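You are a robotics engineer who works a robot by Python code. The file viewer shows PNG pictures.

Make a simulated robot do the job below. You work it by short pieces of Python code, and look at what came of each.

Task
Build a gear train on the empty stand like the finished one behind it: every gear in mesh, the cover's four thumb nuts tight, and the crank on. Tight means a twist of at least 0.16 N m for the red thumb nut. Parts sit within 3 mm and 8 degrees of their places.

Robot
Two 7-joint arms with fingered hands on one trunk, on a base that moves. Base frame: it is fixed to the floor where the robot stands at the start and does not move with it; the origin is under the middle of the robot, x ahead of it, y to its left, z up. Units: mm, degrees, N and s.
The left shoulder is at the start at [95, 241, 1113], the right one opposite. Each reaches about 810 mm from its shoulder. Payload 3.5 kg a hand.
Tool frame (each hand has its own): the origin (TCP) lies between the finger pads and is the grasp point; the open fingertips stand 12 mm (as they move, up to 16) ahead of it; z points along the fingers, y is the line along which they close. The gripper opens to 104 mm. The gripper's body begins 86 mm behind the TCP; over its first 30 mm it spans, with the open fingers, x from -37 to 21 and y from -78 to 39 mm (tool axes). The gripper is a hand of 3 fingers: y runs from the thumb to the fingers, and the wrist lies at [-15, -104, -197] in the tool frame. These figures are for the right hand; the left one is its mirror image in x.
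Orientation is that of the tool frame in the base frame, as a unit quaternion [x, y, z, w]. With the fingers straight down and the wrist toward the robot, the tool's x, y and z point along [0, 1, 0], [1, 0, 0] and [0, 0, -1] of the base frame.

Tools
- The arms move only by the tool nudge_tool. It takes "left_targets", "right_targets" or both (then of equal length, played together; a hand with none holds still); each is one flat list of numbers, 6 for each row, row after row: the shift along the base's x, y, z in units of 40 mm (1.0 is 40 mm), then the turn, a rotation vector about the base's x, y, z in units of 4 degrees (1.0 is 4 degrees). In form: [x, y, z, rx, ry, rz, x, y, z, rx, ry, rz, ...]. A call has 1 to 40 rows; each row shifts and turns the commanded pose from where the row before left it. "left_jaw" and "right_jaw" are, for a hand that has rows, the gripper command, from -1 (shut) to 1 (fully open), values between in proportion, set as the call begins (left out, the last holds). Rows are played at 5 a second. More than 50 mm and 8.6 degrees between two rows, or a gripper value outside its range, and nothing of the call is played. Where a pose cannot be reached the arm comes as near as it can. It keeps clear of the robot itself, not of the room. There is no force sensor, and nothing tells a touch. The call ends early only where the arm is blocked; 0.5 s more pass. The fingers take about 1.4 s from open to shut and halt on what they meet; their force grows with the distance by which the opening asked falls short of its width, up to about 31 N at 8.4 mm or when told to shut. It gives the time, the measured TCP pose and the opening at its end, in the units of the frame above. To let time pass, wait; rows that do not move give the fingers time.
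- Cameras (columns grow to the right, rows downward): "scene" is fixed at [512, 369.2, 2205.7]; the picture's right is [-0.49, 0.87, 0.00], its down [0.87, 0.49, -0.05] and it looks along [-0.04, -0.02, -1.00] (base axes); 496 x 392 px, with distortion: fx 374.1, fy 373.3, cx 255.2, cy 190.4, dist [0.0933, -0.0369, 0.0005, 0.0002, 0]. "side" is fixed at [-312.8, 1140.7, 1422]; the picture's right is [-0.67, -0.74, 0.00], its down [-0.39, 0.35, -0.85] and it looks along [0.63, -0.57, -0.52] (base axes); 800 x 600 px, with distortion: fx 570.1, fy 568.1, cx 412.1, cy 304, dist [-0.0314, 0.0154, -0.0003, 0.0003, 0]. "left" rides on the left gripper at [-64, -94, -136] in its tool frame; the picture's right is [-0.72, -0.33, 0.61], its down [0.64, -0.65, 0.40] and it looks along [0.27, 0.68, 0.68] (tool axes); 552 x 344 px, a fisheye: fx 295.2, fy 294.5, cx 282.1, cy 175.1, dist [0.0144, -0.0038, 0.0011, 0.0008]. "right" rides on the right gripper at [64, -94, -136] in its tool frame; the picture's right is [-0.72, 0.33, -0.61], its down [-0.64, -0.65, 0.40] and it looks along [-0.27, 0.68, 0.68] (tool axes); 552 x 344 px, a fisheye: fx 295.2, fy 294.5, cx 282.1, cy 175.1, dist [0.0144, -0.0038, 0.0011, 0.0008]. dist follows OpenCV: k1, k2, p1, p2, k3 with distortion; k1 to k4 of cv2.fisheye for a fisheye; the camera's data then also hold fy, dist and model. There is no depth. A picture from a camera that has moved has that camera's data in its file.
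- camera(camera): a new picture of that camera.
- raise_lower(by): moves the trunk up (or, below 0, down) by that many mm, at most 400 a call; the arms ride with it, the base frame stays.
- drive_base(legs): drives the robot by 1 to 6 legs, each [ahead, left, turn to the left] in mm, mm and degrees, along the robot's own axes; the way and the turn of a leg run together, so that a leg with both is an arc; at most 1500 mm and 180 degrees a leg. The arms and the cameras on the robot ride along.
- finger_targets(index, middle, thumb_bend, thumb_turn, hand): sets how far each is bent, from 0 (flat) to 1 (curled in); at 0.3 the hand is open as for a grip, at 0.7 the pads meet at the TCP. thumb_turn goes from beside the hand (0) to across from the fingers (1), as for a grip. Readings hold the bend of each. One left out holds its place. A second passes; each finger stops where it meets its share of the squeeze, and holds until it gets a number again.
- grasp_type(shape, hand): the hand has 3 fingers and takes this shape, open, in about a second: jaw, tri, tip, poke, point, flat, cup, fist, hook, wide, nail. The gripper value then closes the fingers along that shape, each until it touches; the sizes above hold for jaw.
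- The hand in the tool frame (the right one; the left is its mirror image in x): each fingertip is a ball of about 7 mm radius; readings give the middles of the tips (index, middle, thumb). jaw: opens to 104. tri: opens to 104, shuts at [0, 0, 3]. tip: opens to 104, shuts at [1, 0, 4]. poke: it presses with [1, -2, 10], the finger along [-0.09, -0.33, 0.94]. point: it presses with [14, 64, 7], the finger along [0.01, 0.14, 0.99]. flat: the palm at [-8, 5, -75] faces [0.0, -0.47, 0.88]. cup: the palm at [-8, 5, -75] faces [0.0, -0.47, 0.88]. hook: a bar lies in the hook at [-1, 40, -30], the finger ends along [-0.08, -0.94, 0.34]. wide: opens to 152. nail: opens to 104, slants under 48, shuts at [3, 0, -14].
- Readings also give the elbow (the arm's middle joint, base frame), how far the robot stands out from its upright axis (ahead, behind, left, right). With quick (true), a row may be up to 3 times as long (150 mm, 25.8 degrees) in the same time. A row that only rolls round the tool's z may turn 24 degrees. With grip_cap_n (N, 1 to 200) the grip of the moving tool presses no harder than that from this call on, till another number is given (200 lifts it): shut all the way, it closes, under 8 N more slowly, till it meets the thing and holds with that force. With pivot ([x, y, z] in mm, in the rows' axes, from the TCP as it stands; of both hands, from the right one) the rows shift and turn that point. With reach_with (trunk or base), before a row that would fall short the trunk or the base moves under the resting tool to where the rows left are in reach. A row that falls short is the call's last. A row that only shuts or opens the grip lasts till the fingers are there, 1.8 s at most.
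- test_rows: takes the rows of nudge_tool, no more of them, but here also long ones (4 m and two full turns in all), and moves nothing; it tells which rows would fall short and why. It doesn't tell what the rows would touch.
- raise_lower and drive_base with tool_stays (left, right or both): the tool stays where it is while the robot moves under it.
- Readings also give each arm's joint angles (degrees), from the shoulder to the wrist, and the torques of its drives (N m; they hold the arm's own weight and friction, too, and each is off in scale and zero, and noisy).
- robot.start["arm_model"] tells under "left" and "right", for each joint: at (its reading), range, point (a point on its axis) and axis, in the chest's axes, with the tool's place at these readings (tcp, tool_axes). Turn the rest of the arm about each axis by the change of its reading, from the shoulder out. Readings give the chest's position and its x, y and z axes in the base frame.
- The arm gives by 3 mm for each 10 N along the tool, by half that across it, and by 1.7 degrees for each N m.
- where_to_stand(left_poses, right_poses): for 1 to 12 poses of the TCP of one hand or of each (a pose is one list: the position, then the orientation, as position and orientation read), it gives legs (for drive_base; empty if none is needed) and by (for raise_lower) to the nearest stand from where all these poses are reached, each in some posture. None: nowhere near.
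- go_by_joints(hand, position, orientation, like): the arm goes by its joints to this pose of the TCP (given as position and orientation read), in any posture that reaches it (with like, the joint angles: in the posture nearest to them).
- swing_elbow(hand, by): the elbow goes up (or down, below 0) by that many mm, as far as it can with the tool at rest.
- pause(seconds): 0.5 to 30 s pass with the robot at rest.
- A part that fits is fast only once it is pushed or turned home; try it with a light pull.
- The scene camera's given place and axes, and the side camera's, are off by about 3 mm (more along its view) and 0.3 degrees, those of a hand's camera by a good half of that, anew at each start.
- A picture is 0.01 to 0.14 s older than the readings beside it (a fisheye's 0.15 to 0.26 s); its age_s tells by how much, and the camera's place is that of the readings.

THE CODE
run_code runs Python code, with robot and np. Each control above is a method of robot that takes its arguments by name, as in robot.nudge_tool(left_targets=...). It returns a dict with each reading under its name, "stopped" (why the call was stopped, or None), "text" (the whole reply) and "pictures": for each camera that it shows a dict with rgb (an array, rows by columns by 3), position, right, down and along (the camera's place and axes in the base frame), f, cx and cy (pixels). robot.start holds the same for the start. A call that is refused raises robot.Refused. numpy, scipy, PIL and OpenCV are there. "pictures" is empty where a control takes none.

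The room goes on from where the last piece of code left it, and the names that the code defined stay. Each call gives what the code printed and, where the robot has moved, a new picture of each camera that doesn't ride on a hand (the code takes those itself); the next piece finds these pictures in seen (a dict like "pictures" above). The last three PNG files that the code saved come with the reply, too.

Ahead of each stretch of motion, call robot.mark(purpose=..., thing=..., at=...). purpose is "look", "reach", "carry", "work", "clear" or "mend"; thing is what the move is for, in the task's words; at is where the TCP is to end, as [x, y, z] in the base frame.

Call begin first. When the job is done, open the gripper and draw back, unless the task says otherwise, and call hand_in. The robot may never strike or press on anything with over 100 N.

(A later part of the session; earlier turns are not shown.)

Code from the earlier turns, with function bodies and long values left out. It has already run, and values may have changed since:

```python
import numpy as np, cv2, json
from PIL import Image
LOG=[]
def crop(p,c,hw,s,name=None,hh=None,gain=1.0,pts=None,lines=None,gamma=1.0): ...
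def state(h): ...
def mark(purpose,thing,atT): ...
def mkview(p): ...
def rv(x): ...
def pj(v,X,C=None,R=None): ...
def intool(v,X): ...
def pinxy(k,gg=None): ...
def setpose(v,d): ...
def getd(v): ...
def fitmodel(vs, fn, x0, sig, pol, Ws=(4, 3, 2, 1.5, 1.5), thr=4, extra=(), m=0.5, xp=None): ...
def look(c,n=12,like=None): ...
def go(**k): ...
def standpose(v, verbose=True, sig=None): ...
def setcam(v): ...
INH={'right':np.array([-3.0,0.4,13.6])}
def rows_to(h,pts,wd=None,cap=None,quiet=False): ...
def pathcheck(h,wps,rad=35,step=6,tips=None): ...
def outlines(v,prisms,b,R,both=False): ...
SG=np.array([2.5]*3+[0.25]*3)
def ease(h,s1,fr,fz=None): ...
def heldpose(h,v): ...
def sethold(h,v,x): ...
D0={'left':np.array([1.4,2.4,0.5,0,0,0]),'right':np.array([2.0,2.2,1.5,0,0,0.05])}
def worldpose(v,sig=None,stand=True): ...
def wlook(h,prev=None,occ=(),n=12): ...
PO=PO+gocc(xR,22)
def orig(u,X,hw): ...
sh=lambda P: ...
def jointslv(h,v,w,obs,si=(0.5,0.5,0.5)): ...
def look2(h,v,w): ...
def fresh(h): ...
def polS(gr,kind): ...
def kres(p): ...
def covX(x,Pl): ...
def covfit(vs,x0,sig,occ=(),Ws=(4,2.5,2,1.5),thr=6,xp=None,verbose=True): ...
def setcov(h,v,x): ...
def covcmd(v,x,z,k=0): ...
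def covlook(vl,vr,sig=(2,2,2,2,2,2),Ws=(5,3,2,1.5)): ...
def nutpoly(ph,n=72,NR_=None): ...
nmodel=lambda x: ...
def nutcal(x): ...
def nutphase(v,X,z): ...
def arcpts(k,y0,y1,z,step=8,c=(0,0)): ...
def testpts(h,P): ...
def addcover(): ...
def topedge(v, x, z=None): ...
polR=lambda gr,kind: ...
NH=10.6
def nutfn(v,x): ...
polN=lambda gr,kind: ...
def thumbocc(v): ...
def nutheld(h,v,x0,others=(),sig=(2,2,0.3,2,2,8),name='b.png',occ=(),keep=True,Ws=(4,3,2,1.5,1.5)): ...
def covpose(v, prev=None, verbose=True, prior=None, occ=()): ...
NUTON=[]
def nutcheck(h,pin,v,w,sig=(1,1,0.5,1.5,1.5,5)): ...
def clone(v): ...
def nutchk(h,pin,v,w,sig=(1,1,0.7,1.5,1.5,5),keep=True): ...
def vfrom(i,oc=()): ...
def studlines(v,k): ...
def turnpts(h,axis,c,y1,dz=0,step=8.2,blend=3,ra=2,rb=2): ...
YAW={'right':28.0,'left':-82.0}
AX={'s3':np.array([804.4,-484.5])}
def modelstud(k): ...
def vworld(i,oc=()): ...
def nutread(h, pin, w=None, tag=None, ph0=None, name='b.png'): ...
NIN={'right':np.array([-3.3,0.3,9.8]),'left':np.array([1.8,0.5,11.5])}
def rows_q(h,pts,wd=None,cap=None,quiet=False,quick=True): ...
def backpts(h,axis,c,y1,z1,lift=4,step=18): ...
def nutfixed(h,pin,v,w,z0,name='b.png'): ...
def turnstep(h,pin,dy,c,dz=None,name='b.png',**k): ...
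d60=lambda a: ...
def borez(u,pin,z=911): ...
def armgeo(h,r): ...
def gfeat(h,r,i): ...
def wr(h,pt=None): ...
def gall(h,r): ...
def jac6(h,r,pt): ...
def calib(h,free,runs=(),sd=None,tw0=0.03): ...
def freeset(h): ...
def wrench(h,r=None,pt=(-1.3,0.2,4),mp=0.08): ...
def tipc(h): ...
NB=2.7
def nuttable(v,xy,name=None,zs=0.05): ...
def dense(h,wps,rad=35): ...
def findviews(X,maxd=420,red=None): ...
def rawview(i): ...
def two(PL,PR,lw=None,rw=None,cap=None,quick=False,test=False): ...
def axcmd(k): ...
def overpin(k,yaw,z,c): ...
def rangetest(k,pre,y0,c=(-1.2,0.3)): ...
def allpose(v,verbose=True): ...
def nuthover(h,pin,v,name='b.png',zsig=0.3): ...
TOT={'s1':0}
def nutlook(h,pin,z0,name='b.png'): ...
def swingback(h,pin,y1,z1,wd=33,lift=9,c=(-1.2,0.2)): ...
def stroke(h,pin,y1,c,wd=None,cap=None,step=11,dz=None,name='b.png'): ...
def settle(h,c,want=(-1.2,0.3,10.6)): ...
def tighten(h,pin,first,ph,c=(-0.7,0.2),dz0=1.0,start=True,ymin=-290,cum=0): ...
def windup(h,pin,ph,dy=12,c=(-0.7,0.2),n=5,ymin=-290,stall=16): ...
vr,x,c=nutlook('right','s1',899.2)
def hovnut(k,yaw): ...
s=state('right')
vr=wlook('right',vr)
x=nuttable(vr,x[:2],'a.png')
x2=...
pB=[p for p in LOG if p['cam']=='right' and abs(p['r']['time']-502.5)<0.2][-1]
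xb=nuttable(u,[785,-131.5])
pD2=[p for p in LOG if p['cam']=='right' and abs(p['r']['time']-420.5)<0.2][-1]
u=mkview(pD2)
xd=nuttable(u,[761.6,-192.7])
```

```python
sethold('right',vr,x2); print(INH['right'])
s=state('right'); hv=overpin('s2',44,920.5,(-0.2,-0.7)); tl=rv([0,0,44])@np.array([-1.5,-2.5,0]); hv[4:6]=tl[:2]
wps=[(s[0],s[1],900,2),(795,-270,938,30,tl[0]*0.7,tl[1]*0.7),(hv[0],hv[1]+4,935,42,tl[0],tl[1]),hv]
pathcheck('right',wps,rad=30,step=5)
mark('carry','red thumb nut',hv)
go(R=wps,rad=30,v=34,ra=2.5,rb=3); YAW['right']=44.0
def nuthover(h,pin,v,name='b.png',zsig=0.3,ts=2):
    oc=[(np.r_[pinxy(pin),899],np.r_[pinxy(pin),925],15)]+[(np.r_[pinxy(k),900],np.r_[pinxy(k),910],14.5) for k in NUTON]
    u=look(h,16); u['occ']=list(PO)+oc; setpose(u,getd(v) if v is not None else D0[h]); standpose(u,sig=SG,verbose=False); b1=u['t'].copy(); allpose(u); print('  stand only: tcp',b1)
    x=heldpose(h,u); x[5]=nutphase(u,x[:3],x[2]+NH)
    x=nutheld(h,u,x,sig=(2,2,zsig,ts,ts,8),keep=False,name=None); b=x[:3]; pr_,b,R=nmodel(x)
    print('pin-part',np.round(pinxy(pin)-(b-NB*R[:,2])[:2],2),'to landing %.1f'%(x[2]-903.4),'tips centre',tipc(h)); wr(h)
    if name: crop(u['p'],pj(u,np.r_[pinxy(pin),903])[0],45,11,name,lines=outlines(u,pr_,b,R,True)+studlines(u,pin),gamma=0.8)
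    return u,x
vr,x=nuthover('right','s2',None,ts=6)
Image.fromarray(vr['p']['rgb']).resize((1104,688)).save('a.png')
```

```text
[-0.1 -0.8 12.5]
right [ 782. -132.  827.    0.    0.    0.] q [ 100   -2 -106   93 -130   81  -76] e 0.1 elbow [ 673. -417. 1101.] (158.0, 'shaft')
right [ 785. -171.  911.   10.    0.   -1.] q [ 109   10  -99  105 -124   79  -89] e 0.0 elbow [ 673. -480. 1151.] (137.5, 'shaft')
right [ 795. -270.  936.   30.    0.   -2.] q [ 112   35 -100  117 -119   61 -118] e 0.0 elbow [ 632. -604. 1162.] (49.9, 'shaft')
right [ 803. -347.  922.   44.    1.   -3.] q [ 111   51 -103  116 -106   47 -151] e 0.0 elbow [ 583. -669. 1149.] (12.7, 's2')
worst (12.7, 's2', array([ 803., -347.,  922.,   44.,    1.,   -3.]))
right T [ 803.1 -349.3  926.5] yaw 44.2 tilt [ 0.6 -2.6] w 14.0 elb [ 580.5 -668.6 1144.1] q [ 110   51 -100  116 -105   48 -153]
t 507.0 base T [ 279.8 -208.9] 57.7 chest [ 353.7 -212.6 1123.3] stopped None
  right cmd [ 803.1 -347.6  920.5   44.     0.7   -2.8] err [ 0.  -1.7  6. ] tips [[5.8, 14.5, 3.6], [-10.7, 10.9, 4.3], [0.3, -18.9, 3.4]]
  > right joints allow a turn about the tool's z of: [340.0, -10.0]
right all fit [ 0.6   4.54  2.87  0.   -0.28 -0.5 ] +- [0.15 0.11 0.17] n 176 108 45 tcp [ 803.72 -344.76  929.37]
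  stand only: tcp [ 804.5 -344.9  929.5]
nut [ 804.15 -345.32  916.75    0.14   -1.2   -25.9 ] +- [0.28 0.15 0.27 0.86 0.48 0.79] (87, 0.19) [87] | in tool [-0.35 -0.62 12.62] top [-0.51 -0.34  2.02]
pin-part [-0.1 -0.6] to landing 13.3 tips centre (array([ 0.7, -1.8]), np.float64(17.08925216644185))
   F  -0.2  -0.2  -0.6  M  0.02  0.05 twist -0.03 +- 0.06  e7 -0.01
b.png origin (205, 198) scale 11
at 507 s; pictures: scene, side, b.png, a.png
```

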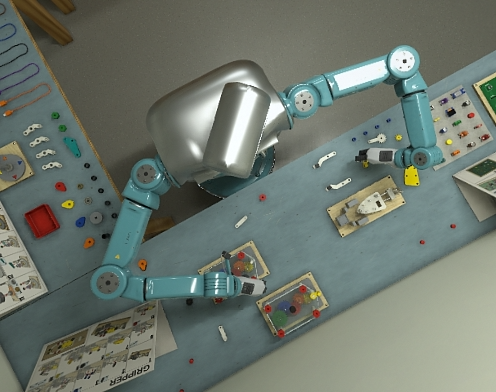

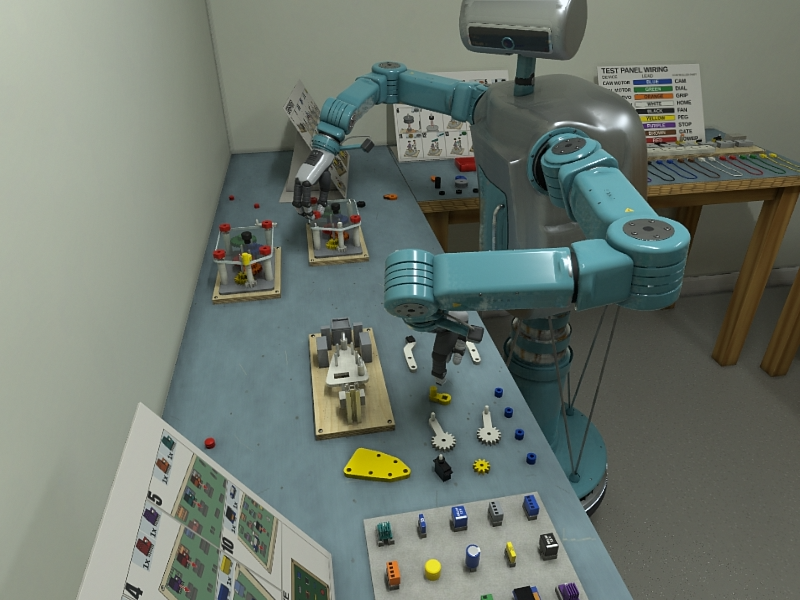

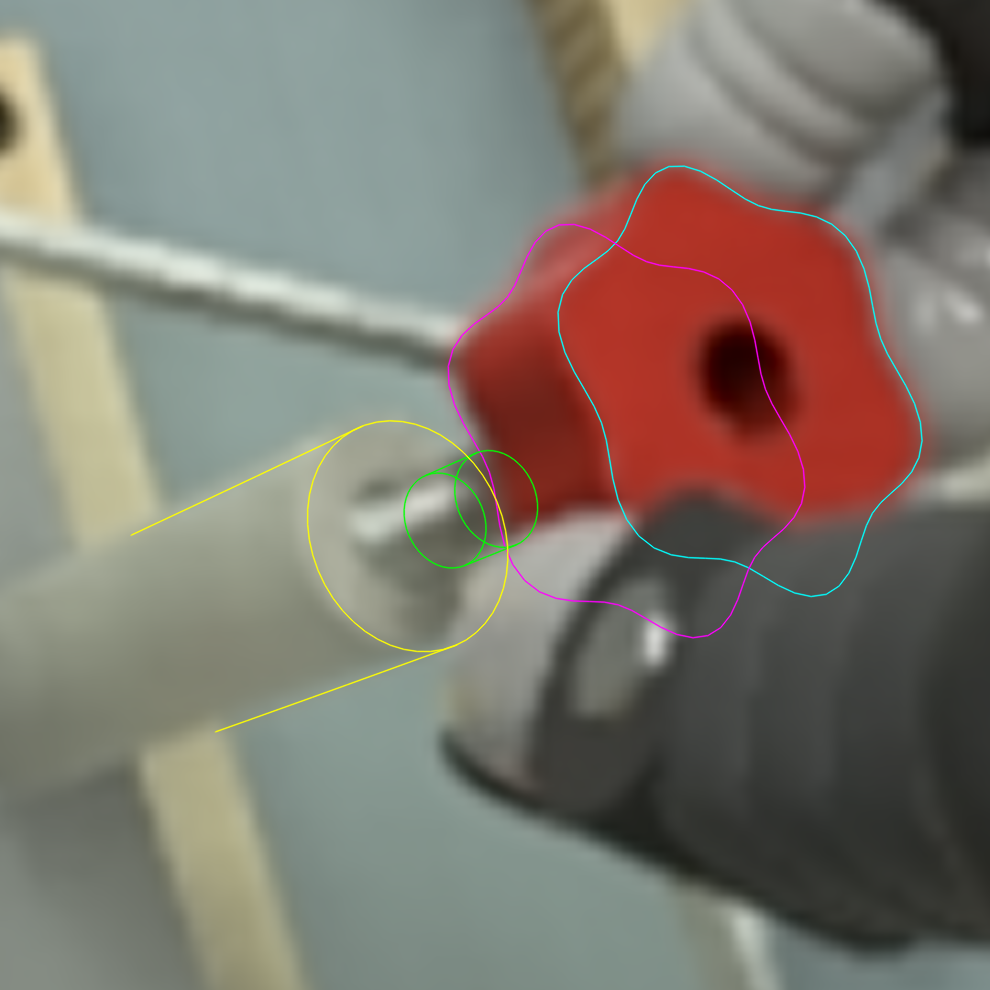

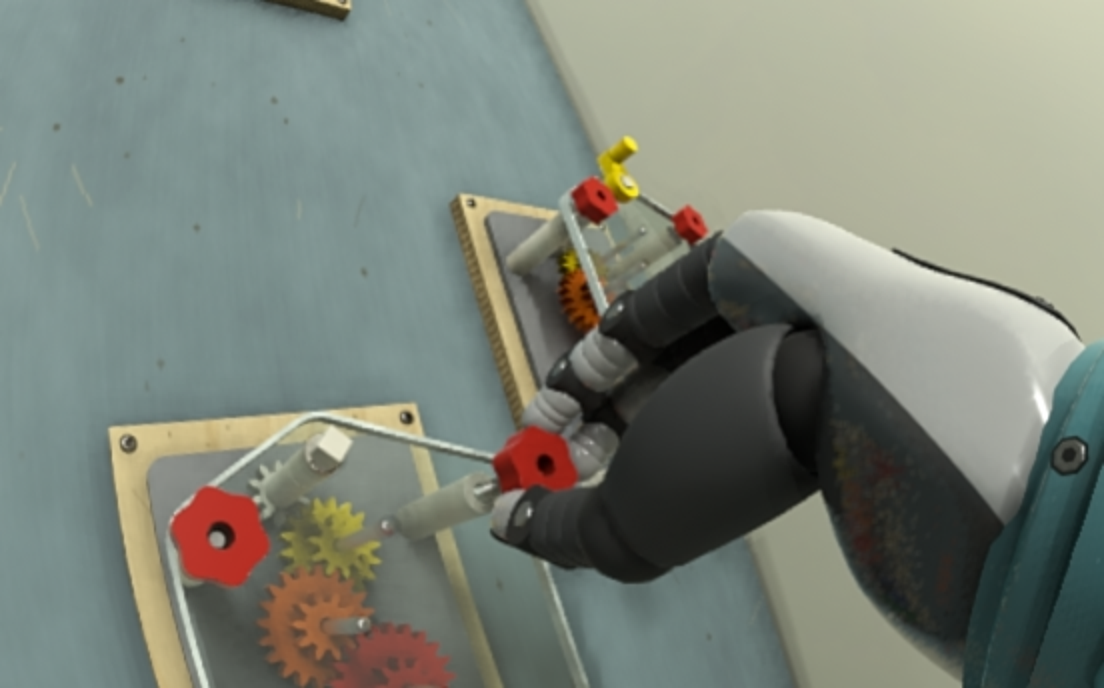

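```python
VSH=vr
s=state('right'); s1=s.copy(); s1[2]-=9.2; s1[:2]+=[-0.2,-0.3]
rows_to('right',ease('right',s1,[0.2,0.55,0.85,1.0]))
vr,x=nuthover('right','s2',vr,ts=4)
```

```text
right T [ 803.3 -350.1  917.7] yaw 44.0 tilt [ 0.6 -2.8] w 13.9 elb [ 581.7 -669.  1143.1] q [ 109   51 -101  116 -106   48 -153]
t 508.3 base T [ 279.8 -208.9] 57.7 chest [ 353.6 -212.6 1123.4] stopped None
  right cmd [ 802.9 -347.9  911.3   44.     0.7   -2.8] err [ 0.4 -2.3  6.4] tips [[5.8, 14.5, 3.6], [-10.7, 10.9, 4.3], [-0.8, -18.7, 3.3]]
right all fit [ 1.66  4.62 -1.15 -0.08 -0.02  0.02] +- [0.13 0.1  0.16] n 171 103 40 tcp [ 804.96 -345.51  916.55]
  stand only: tcp [ 805.1 -345.8  916.6]
nut [ 805.59 -346.1   903.81   -0.19   -1.31  -24.91] +- [0.29 0.15 0.27 0.86 0.54 0.79] (86, 0.18) [86] | in tool [-0.5  -0.47 12.75] top [-0.6  -0.19  2.15]
pin-part [-1.5  0.2] to landing 0.4 tips centre (array([ 0.7, -1.7]), np.float64(17.023926093907193))
   F   0.1  -1.4  -1.5  M -0.01 -0.00 twist -0.05 +- 0.06  e7 -0.03
b.png origin (215, 192) scale 11
at 508 s; pictures: scene, side, b.png
```

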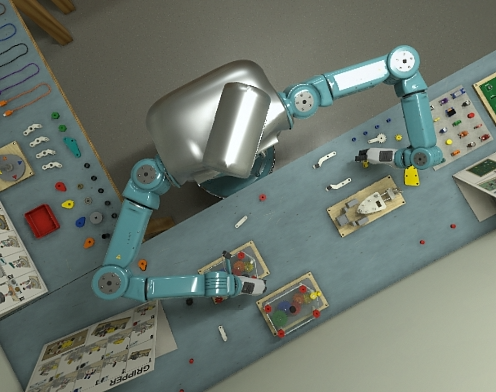

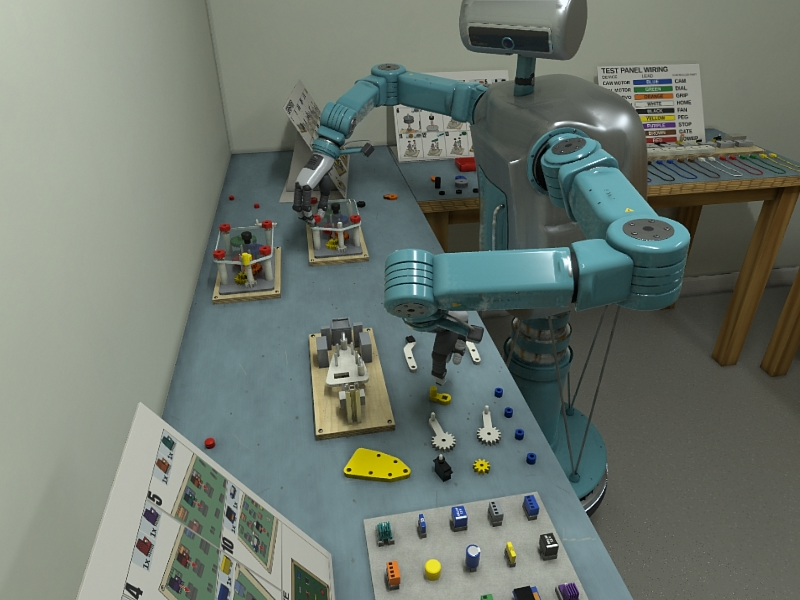

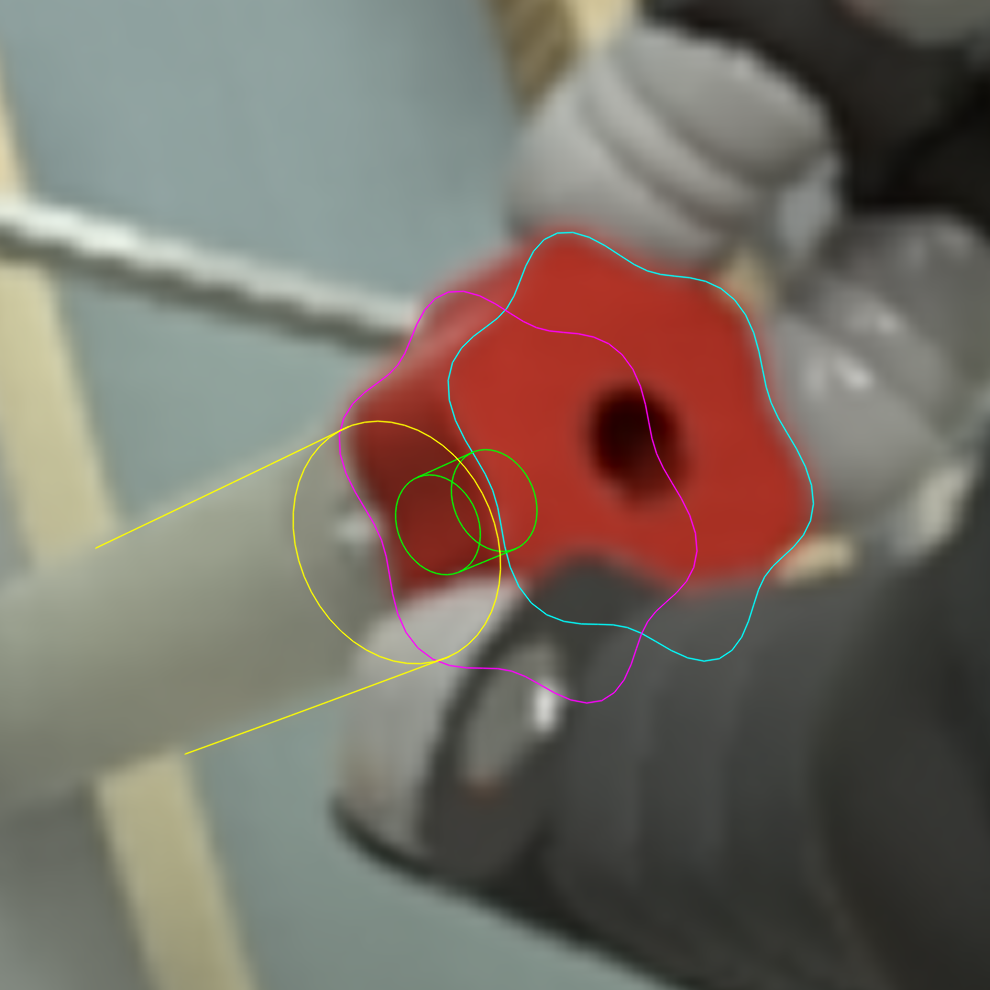

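```python
s=state('right'); s1=s.copy(); s1[2]-=3.2; s1[:2]+=[-0.9,0.2]
rows_to('right',ease('right',s1,[0.7,1,1,1],[0.15,0.5,0.8,1.0]))
vr,x=nuthover('right','s2',vr,ts=4,zsig=0.6)
```

```text
right T [ 801.8 -348.6  916.3] yaw 44.0 tilt [ 0.7 -2.7] w 14.6 elb [ 583.4 -669.2 1142.1] q [ 109   51 -101  116 -107   48 -152]
t 509.6 base T [ 279.8 -208.9] 57.7 chest [ 353.6 -212.7 1123.4] stopped None
  right cmd [ 802.  -347.7  908.1   44.     0.7   -2.8] err [-0.3 -0.9  8.2] tips [[6.1, 13.6, 4.3], [-9.5, 10.1, 4.9], [-0.8, -20.4, 3.4]]
right all fit [ 1.98  3.29 -1.01 -0.1  -0.11  0.04] +- [0.12 0.11 0.17] n 170 101 35 tcp [ 803.74 -345.34  915.29]
  stand only: tcp [ 803.9 -345.5  915.3]
nut [ 804.57 -346.15  902.29    0.31   -2.24  -23.93] +- [0.41 0.16 0.41 0.82 0.52 0.76] (84, 0.17) [84] | in tool [-0.81 -0.5  13.02] top [-0.85 -0.4   2.42]
pin-part [-0.5  0.2] to landing -1.1 tips centre (array([ 1.7, -3.2]), np.float64(17.374920286888816))
   F   0.4  -0.0   2.8  M  0.01  0.02 twist -0.01 +- 0.06  e7 -0.01
b.png origin (217, 191) scale 11
at 510 s; pictures: scene, side, b.png
```

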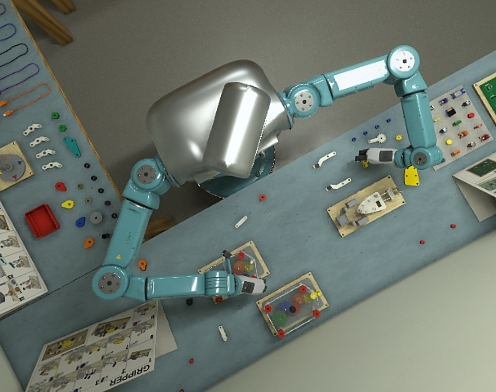

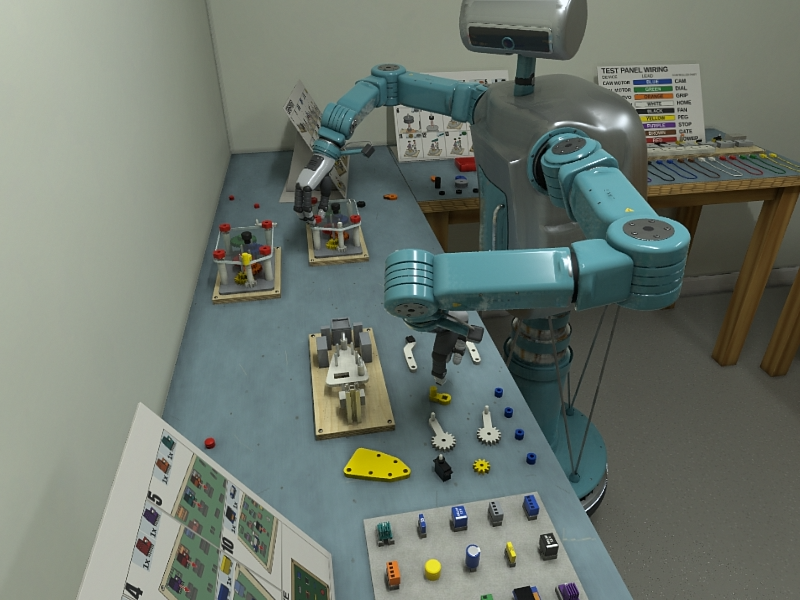

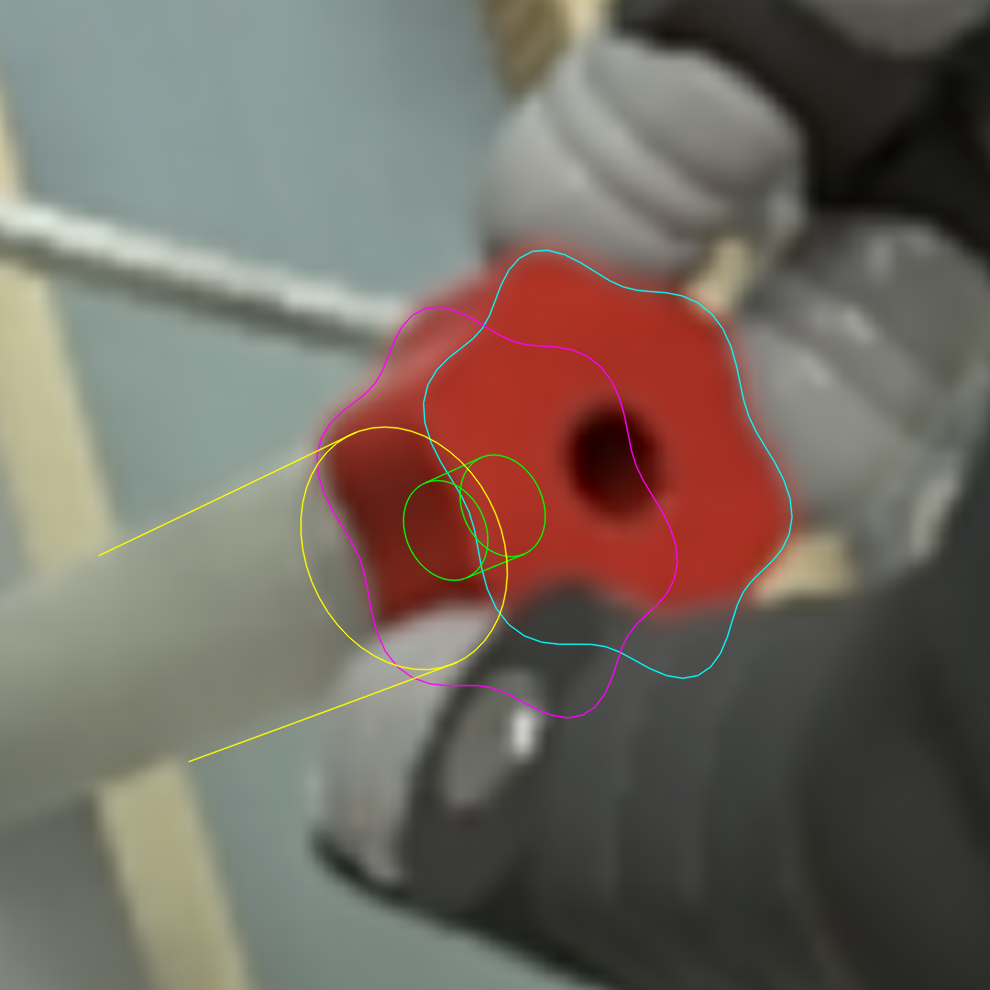

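```python
AX['s2']=np.array([802.5,-348.3]); TOT['s2']=0; NIN['right']=np.array([-0.6,-0.6,12.3])
o=nutread('right','s2',None,name=None); ph=o['ph']
mark('work','red thumb nut',state('right'))
o=stroke('right','s2',-294,(-0.8,-0.5),cap=12,dz=-0.5)
lag=d60(o['ph']-(ph-338)); TOT['s2']-=lag; print('lag',lag,TOT)
```

```text
right yaw 44.1 phase 36.2 in-hand 52.1 in tool [-0.51 -1.02 12.43] tq [-0.02, -0.31, 0.01] tips [[6.1, 13.6, 4.3], [-9.5, 10.1, 4.9], [-0.8, -20.4, 3.4]]
t 516.6 cmd [ 802.  -347.5  907.6] yaw -294 err [ 2.8 -1.8  4.7] w 12.5 q [ 128   42 -128  104  -59   32  155] tips centre (array([ 2.3, -1.7]), np.float64(16.856062902971157))
right yaw 66.2 phase 1.3 in-hand 55.2 in tool [ 0.71  0.72 12.47] tq [0.69, 0.72, 0.23] tips [[7.0, 14.5, 4.8], [-11.2, 8.4, 3.2], [0.1, -18.4, 3.4]]
   F   5.3  -4.6  -0.8  M -0.02 -0.02 twist  0.09 +- 0.07  e7  0.22
lag 3.1513614000335224 {'s1': np.float64(1544.6433039121248), 's2': np.float64(334.8486385999665)}
at 517 s; pictures: scene, side, b.png
```

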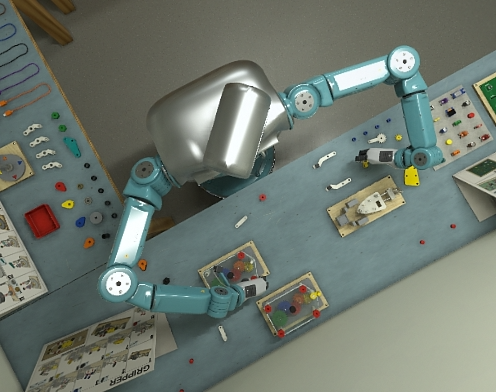

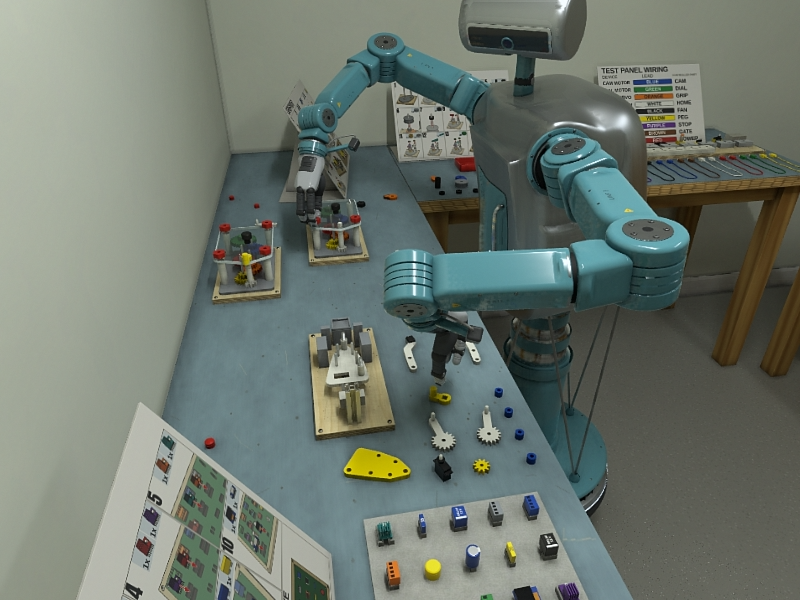

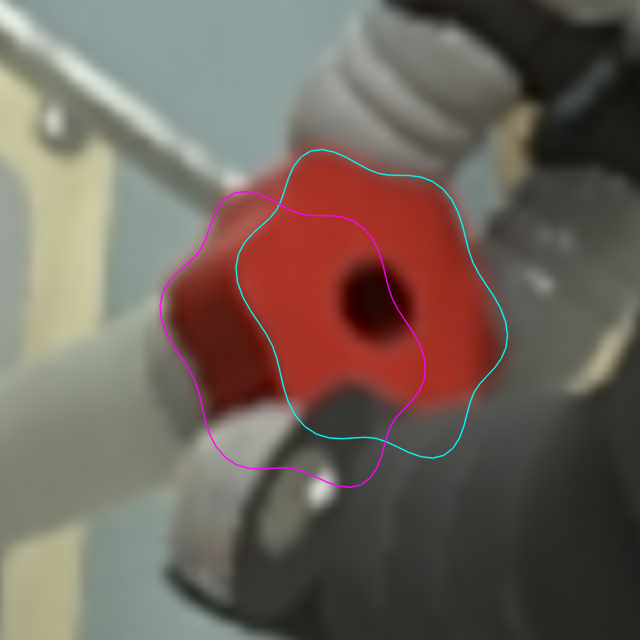

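```python
def cycle(pin,y0,y1,zc,lift=6,wd=36,zin=11.2):
    global vr,x,c,o
    vr,x,c=swingback('right',pin,y0,zc,lift=lift,wd=wd)
    assert abs(c[0]+1.2)<3 and abs(c[1])<3 and 8<c[2]<15 and x[2]>899.9
    ph=x[5]; settle('right',c,want=(-1.3,0.3,zin)); NIN['right']=np.array([-1.3,0.3,zin])
    o=stroke('right',pin,y1,(-1.3,0.2),wd=11.5,cap=16,dz=-0.4,name='a.png')
    lag=(o['ph']-(ph-(y0-y1))+15)%60-15; TOT[pin]-=lag; print('lag %.1f total %.0f'%(lag,TOT[pin]))
cycle('s2',44,-294,908.5)
```

```text
t 522.7 cmd [ 801.5 -347.6  908.5] err [ 1.1 -0.3  6.5] q [ 128   45 -124  114  -98   35 -150]
   F   0.4   0.2   0.0  M  0.01 -0.01 twist -0.06 +- 0.06  e7 -0.03
right all fit [ 1.05  2.78 -0.84 -0.19 -0.03 -0.28] +- [0.12 0.1  0.16] n 171 98 40 tcp [ 803.63 -345.1   914.16]
nut [ 804.5  -345.56  902.55   -0.28    0.58    6.09] +- [0.22 0.09 0.25 0.38 0.31 0.64] (118, 0.2) [118] | in tool [-0.88  0.26 11.62] top [-0.97  0.42  1.02]
  nut z 902.55 (expected 902.47) phase 6.1 in tool [-0.9  0.3 11.6] axis in cmd frame [ 802.4 -348. ]
t 530.3 cmd [ 801.2 -348.   908.1] yaw -294 err [ 0.3 -1.5  4.1] w 18.9 q [ 131   41 -132  104  -55   30  153] tips centre (array([-3.4,  0.5]), np.float64(16.81307196901285))
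right yaw 66.2 phase 24.2 in-hand 18.0 in tool [-1.94  1.02 11.44] tq [-0.2, -0.92, -0.02] tips [[5.6, 14.7, 4.3], [-12.3, 14.7, 2.2], [0.9, -15.8, 3.7]]
   F  -2.5   0.2  -0.9  M  0.00 -0.02 twist  0.07 +- 0.07  e7 -0.04
lag -3.9 total 677
at 530 s; pictures: scene, side, b.png, a.png
```

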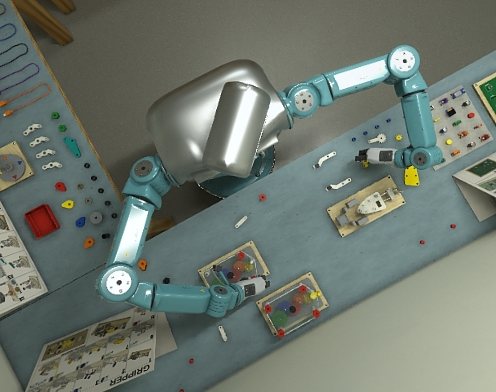

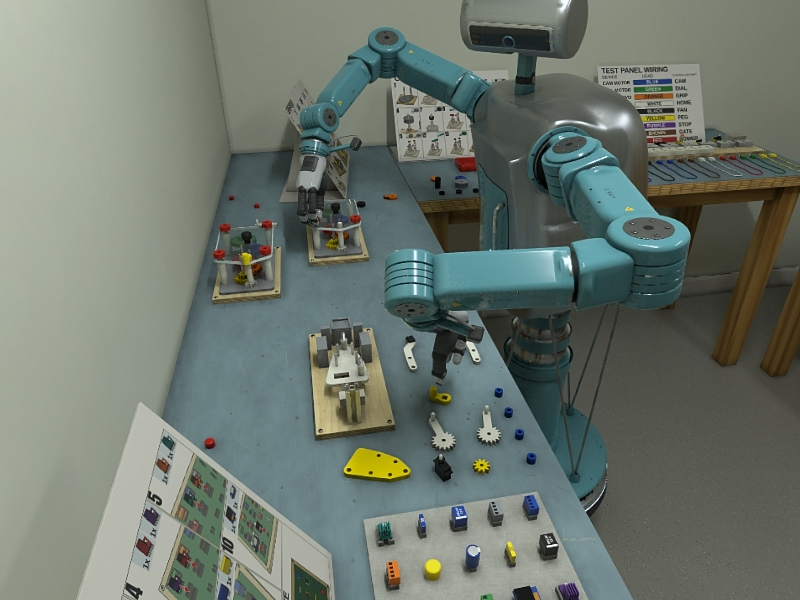

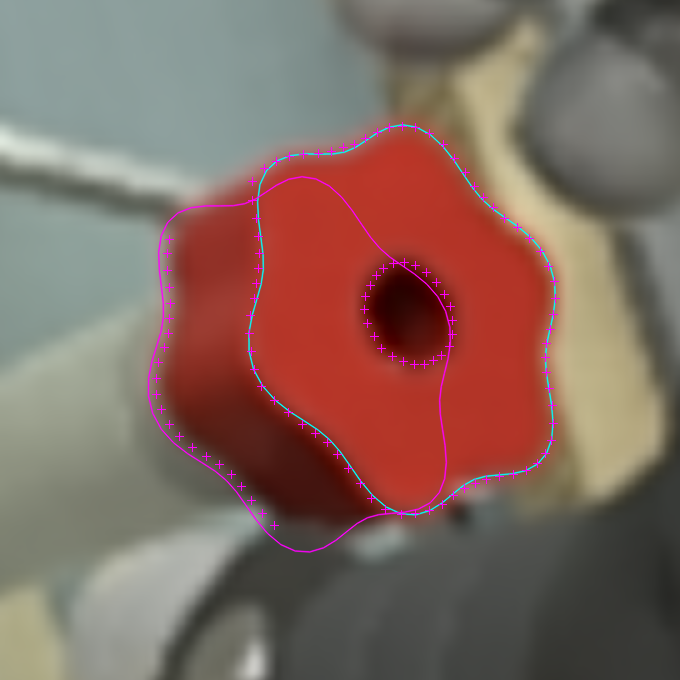

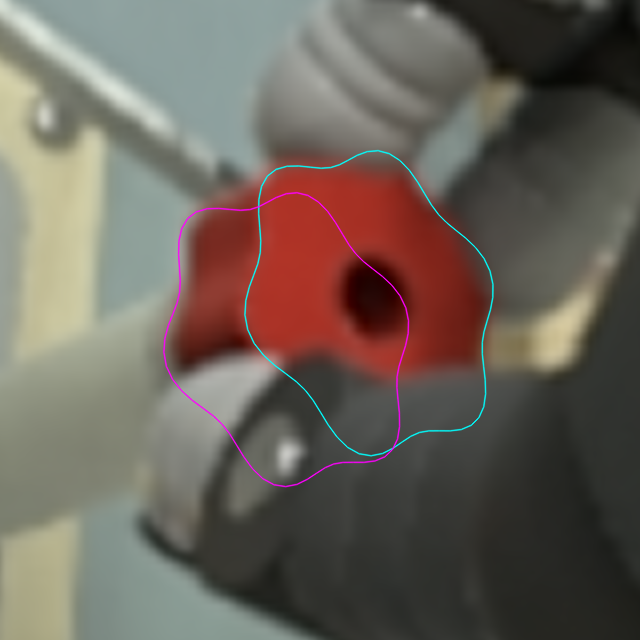

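```python
TOT['s2']-=5
cycle('s2',44,-294,907.4)
cycle('s2',44,-294,906.6,zin=11.5)
```

```text
t 536.6 cmd [ 801.5 -347.6  907.4] err [ 0.5 -1.5  7.7] q [ 129   44 -125  114  -98   34 -150]
   F   0.2  -0.9  -1.0  M  0.02 -0.06 twist  0.09 +- 0.06  e7  0.05
right all fit [ 1.8   3.58 -0.99 -0.06 -0.2   0.11] +- [0.12 0.09 0.16] n 173 98 40 tcp [ 803.82 -345.47  914.11]
nut [ 804.32 -345.64  901.87   -0.34    0.63   23.46] +- [0.23 0.09 0.26 0.38 0.31 0.69] (110, 0.2) [110] | in tool [-0.4   0.2  12.24] top [-0.49  0.36  1.64]
  nut z 901.87 (expected 901.53) phase 23.5 in tool [-0.4  0.2 12.2] axis in cmd frame [ 802.  -347.7]
settle [ 0.  0. -1.]
t 545.1 cmd [ 801.2 -348.   906. ] yaw -294 err [-0.7 -0.4  6. ] w 17.5 q [ 131   40 -132  104  -54   30  152] tips centre (array([-2.1,  1.3]), np.float64(16.5851444236844))
right yaw 66.5 phase 53.9 in-hand 47.4 in tool [-1.46  1.16 11.41] tq [0.41, -0.88, 0.13] tips [[7.4, 14.9, 4.3], [-10.9, 15.4, 3.1], [0.8, -15.0, 2.6]]
   F  -0.1   1.4  -2.5  M  0.04  0.08 twist  0.05 +- 0.07  e7  0.11
lag 8.5 total 1001
t 551.3 cmd [ 801.5 -347.6  906.6] err [0.2 0.3 6.2] q [ 129   44 -126  114  -97   34 -150]
   F   0.0  -1.3  -1.8  M -0.00 -0.04 twist  0.05 +- 0.06  e7  0.03
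right all fit [ 2.88  3.1   2.73 -0.09 -0.18  0.05] +- [0.12 0.1  0.16] n 173 98 42 tcp [ 804.63 -344.22  915.53]
nut [ 804.39 -345.7   900.88   -0.26    0.23   -5.9 ] +- [0.22 0.09 0.27 0.39 0.31 0.67] (107, 0.18) [107] | in tool [-0.77 -1.3  14.65] top [-0.85 -1.17  4.05]
  nut z 900.88 (expected 900.62) phase 54.1 in tool [-0.8 -1.3 14.6] axis in cmd frame [ 801.3 -349.1]
settle [-1.2 -0.6 -3.1]
t 559.9 cmd [ 801.2 -348.   903.1] yaw -294 err [-2.5 -0.8  6.7] w 18.2 q [ 134   39 -136  105  -48   27  148] tips centre (array([-2.8,  0.8]), np.float64(16.3841554062595))
right yaw 66.2 phase 27.2 in-hand 21.0 in tool [-3.59  2.09 11.54] tq [0.38, -1.33, 0.06] tips [[5.7, 14.8, 3.4], [-11.0, 15.0, 4.1], [-0.4, -15.4, 1.8]]
   F  -0.4   3.7  -1.3  M -0.03 -0.00 twist  0.03 +- 0.07  e7  0.04
lag 11.1 total 1328
at 560 s; pictures: scene, side, b.png, a.png
```

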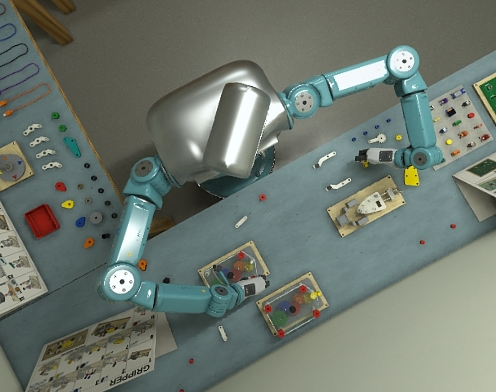

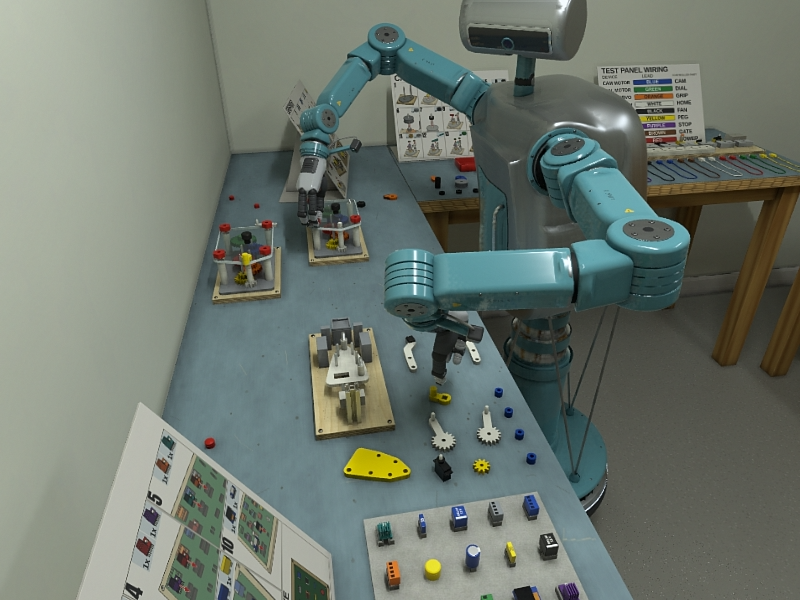

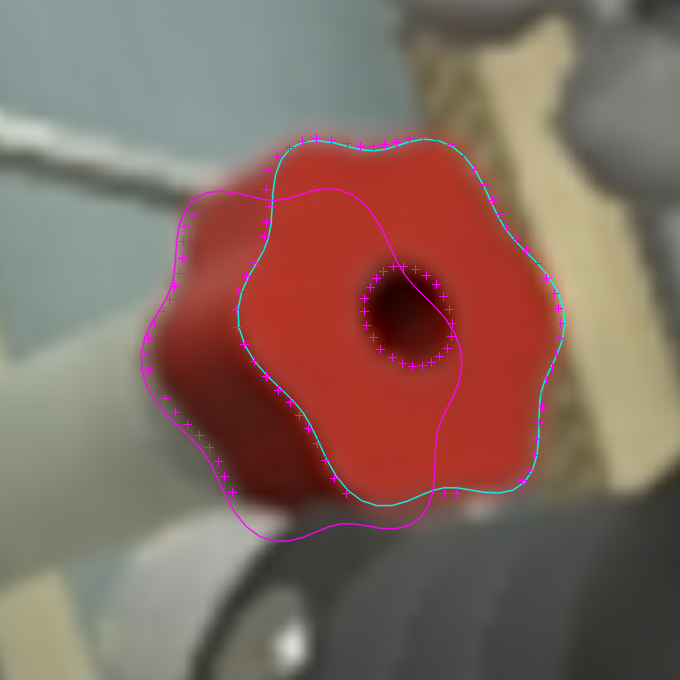

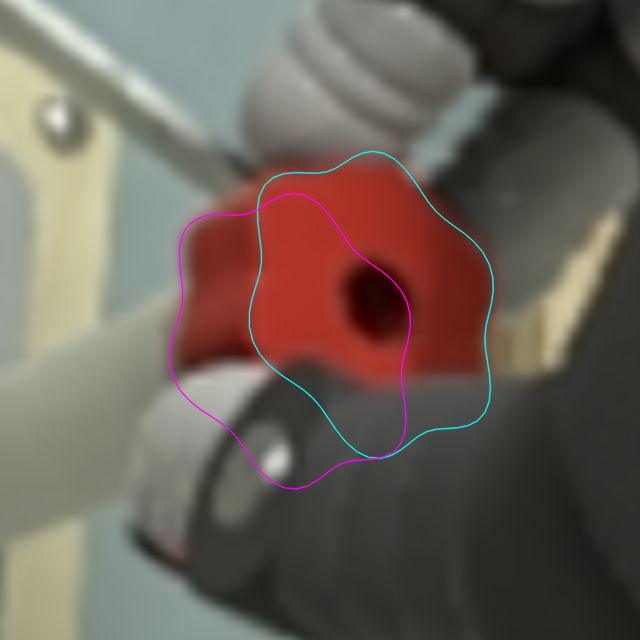

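```python
vr,x,c=swingback('right','s2',40,905.0,lift=7,wd=36,c=(-0.9,0.2)); ph=x[5]
```

```text
t 566.6 cmd [ 801.8 -347.7  905. ] err [ 0.6 -0.2  5.4] q [ 128   44 -125  115 -103   36 -141]
   F   0.1   0.6   0.2  M  0.01 -0.02 twist  0.05 +- 0.06  e7  0.04
right all fit [ 1.41  3.18  1.73 -0.06 -0.09 -0.06] +- [0.12 0.08 0.16] n 170 104 37 tcp [ 803.76 -344.71  912.13]
nut [ 804.42 -345.73  900.06   -0.23    0.73   27.48] +- [0.23 0.08 0.26 0.38 0.31 0.66] (107, 0.17) [107] | in tool [-1.2  -0.18 12.07] top [-1.25 -0.02  1.47]
  nut z 900.06 (expected 899.71) phase 27.5 in tool [-1.2 -0.2 12.1] axis in cmd frame [ 802.4 -348.8]
at 567 s; pictures: scene, side, b.png
```

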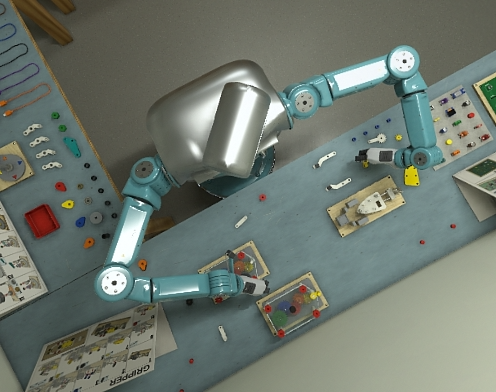

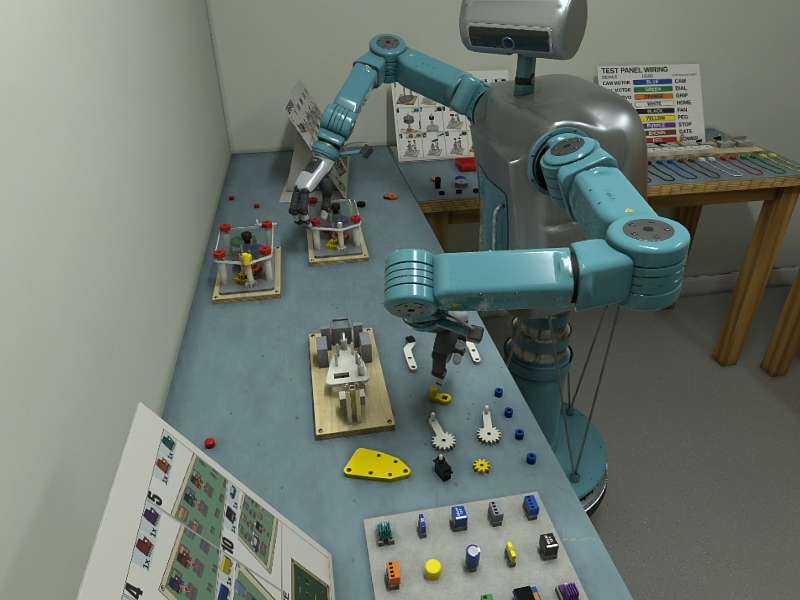

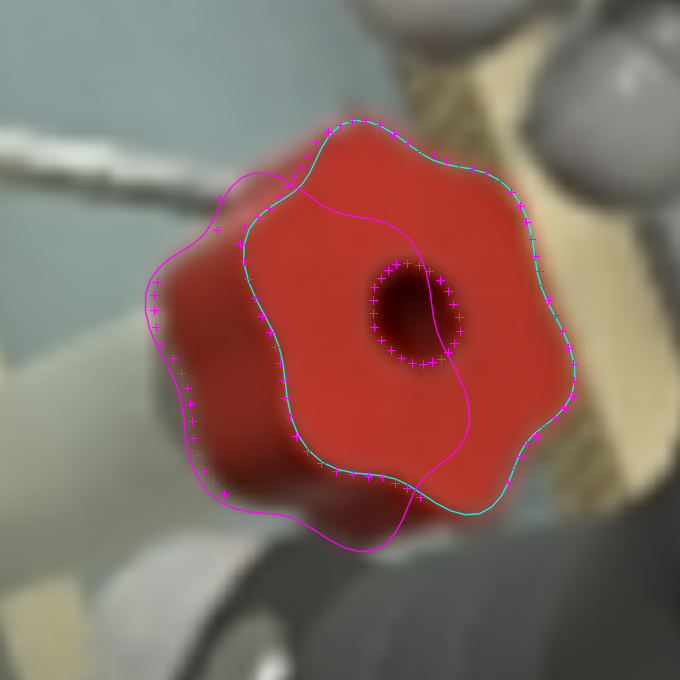

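```python
def tighten(h,pin,first,ph,dz0=0.3,ymin=-295):
    o=stroke(h,pin,YAW[h]-first,(-0.8,0.2),wd=10,cap=24,dz=dz0,step=10); lag=(o['ph']-(ph-first)+12)%60-12; TOT[pin]-=lag; ph=o['ph']; cum=lag; print('   lag %.1f total %.0f'%(lag,TOT[pin])); tws=[o['w'][5]]
    while YAW[h]-12>ymin:
        if (len(tws)>1 and tws[-1]+tws[-2]>0.5) or cum>34 or o['w'][0]<-4.3 or abs(o['w'][0])>6.5 or o['intool'][0]<-3.2: break
        dy=28 if tws[-1]<0.14 and cum<16 else 14
        o=stroke(h,pin,YAW[h]-dy,(-0.5 if dy>20 else 0.0,0.2),dz=0,step=8); lag=(o['ph']-(ph-dy)+15)%60-15; TOT[pin]-=lag; ph=o['ph']; tws.append(o['w'][5]); cum+=lag
        print('   lag %.1f cum %.1f total %.0f'%(lag,cum,TOT[pin]))
    return ph,cum
NIN['right']=np.array([-1.2,0.2,12.0]); AX['s2']=np.array([802.3,-348.4])
ph,cum=tighten('right','s2',130,ph)
```

```text
t 571.0 cmd [ 803.1 -348.2  905.3] yaw -90 err [-0.4  1.   6.2] w 17.7 q [ 118   10 -114   86  -85  106  -21] tips centre (array([-2.1,  1. ]), np.float64(16.611561532210736))
right yaw -89.6 phase 23.7 in-hand 53.3 in tool [-2.27  1.73 12.18] tq [0.12, 1.58, 0.0] tips [[6.6, 15.2, 3.0], [-11.2, 14.9, 3.1], [1.0, -15.3, 1.9]]
   F  -3.4   1.9  -4.5  M -0.01 -0.01 twist  0.07 +- 0.06  e7 -0.02
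   lag 6.2 total 1452
t 572.4 cmd [ 802.8 -348.5  905.3] yaw -118 err [ 1.5 -1.   6.2] w 17.7 q [ 114    7 -113   70  -74  112   -5] tips centre (array([-3.1,  0.8]), np.float64(16.269233929590268))
right yaw -117.7 phase 56.5 in-hand 54.2 in tool [-2.51  1.76 12.18] tq [0.84, 1.83, 0.0] tips [[6.8, 13.7, 3.0], [-11.2, 14.9, 3.1], [-0.1, -15.2, 2.4]]
   F  -5.0   4.5  -2.5  M -0.02  0.02 twist  0.10 +- 0.05  e7 -0.02
   lag 0.8 cum 7.0 total 1479
at 572 s; pictures: scene, side, b.png
```

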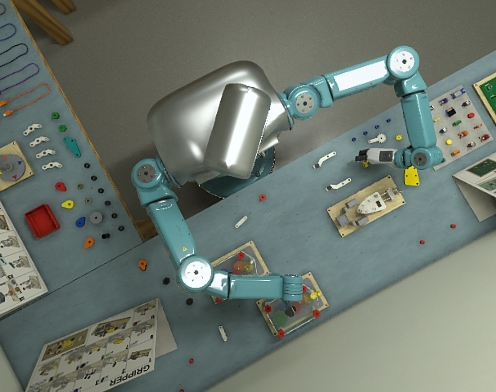

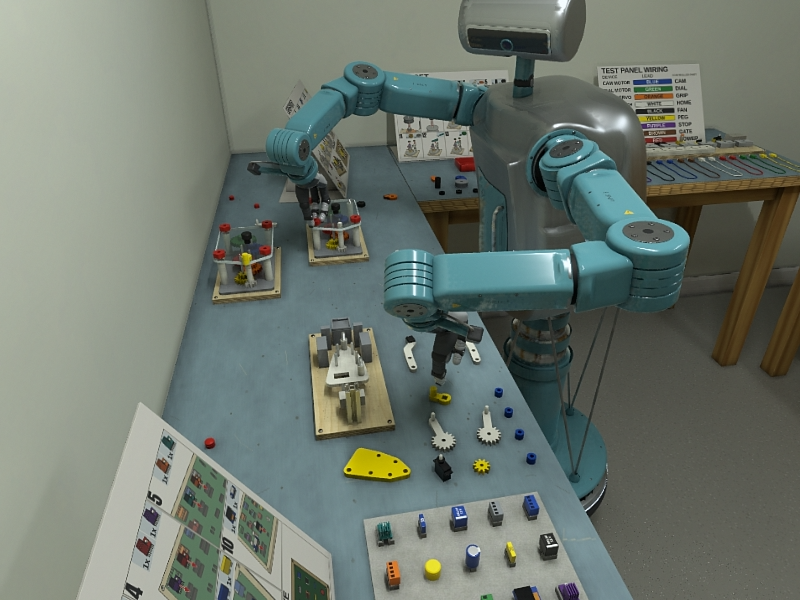

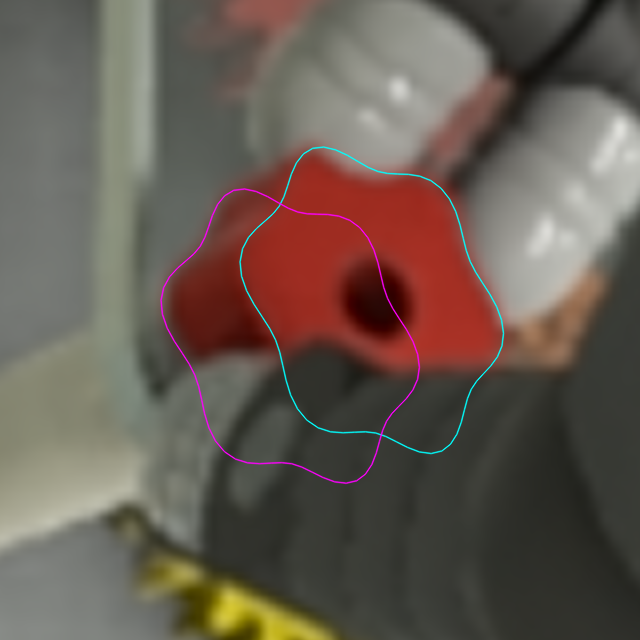

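```python
def finish(h,pin,ph,cum,tws,ymin=-295,n=10):
    global o
    for i in range(n):
        if YAW[h]-14<ymin: print('out of range'); break
        if (len(tws)>1 and tws[-1]+tws[-2]>0.5) or cum>36 or abs(o['w'][0])>9 or tipc(h)[0][0]<-4.4: break
        dy=26 if tws[-1]<0.14 and cum<16 else 13
        o=stroke(h,pin,YAW[h]-dy,(-0.4,0.3),dz=0,step=8); lag=(o['ph']-(ph-dy)+15)%60-15; TOT[pin]-=lag; ph=o['ph']; tws.append(o['w'][5]); cum+=lag
        print('   lag %.1f cum %.1f total %.0f'%(lag,cum,TOT[pin]))
    return ph,cum,tws
o=nutread('right','s2',None,name=None); o['w']=wr('right')
ph,cum,tws=finish('right','s2',ph,cum,[0.10],n=5)
```

```text
right yaw -117.7 phase 56.3 in-hand 54.1 in tool [-2.52  1.74 12.18] tq [0.84, 1.83, 0.0] tips [[6.8, 13.7, 3.0], [-11.2, 14.9, 3.1], [-0.1, -15.2, 2.4]]
   F  -5.0   4.5  -2.5  M -0.02  0.02 twist  0.10 +- 0.05  e7 -0.02
t 573.8 cmd [ 802.8 -348.5  905.3] yaw -144 err [ 1.3 -1.7  5.4] w 17.7 q [ 113    5 -116   57  -60  113   11] tips centre (array([-3.1,  0.8]), np.float64(16.269233929590268))
right yaw -143.9 phase 33.0 in-hand 56.9 in tool [-2.71  1.7  12.14] tq [1.0, 1.58, 0.03] tips [[6.8, 13.7, 3.0], [-11.2, 14.9, 3.1], [-0.1, -15.2, 2.4]]
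   F  -3.2   4.4  -3.1  M -0.01 -0.05 twist  0.12 +- 0.05  e7  0.01
   lag 2.5 cum 9.5 total 1503
t 575.4 cmd [ 802.7 -348.7  905.3] yaw -170 err [ 0.5 -2.7  6.6] w 12.8 q [ 111    8 -114   51  -51  111   31] tips centre (array([-2.4,  2. ]), np.float64(13.452184579742957))
right yaw -169.8 phase 48.2 in-hand 38.0 in tool [-2.88  2.11 11.85] tq [1.19, 1.21, 0.01] tips [[6.4, 12.2, 3.1], [-11.3, 12.1, 3.7], [0.1, -11.2, 1.4]]
   F  -2.0   4.2  -2.7  M -0.03 -0.05 twist  0.05 +- 0.05  e7 -0.01
   lag 41.2 cum 50.8 total 1487
at 575 s; pictures: scene, side, b.png
```

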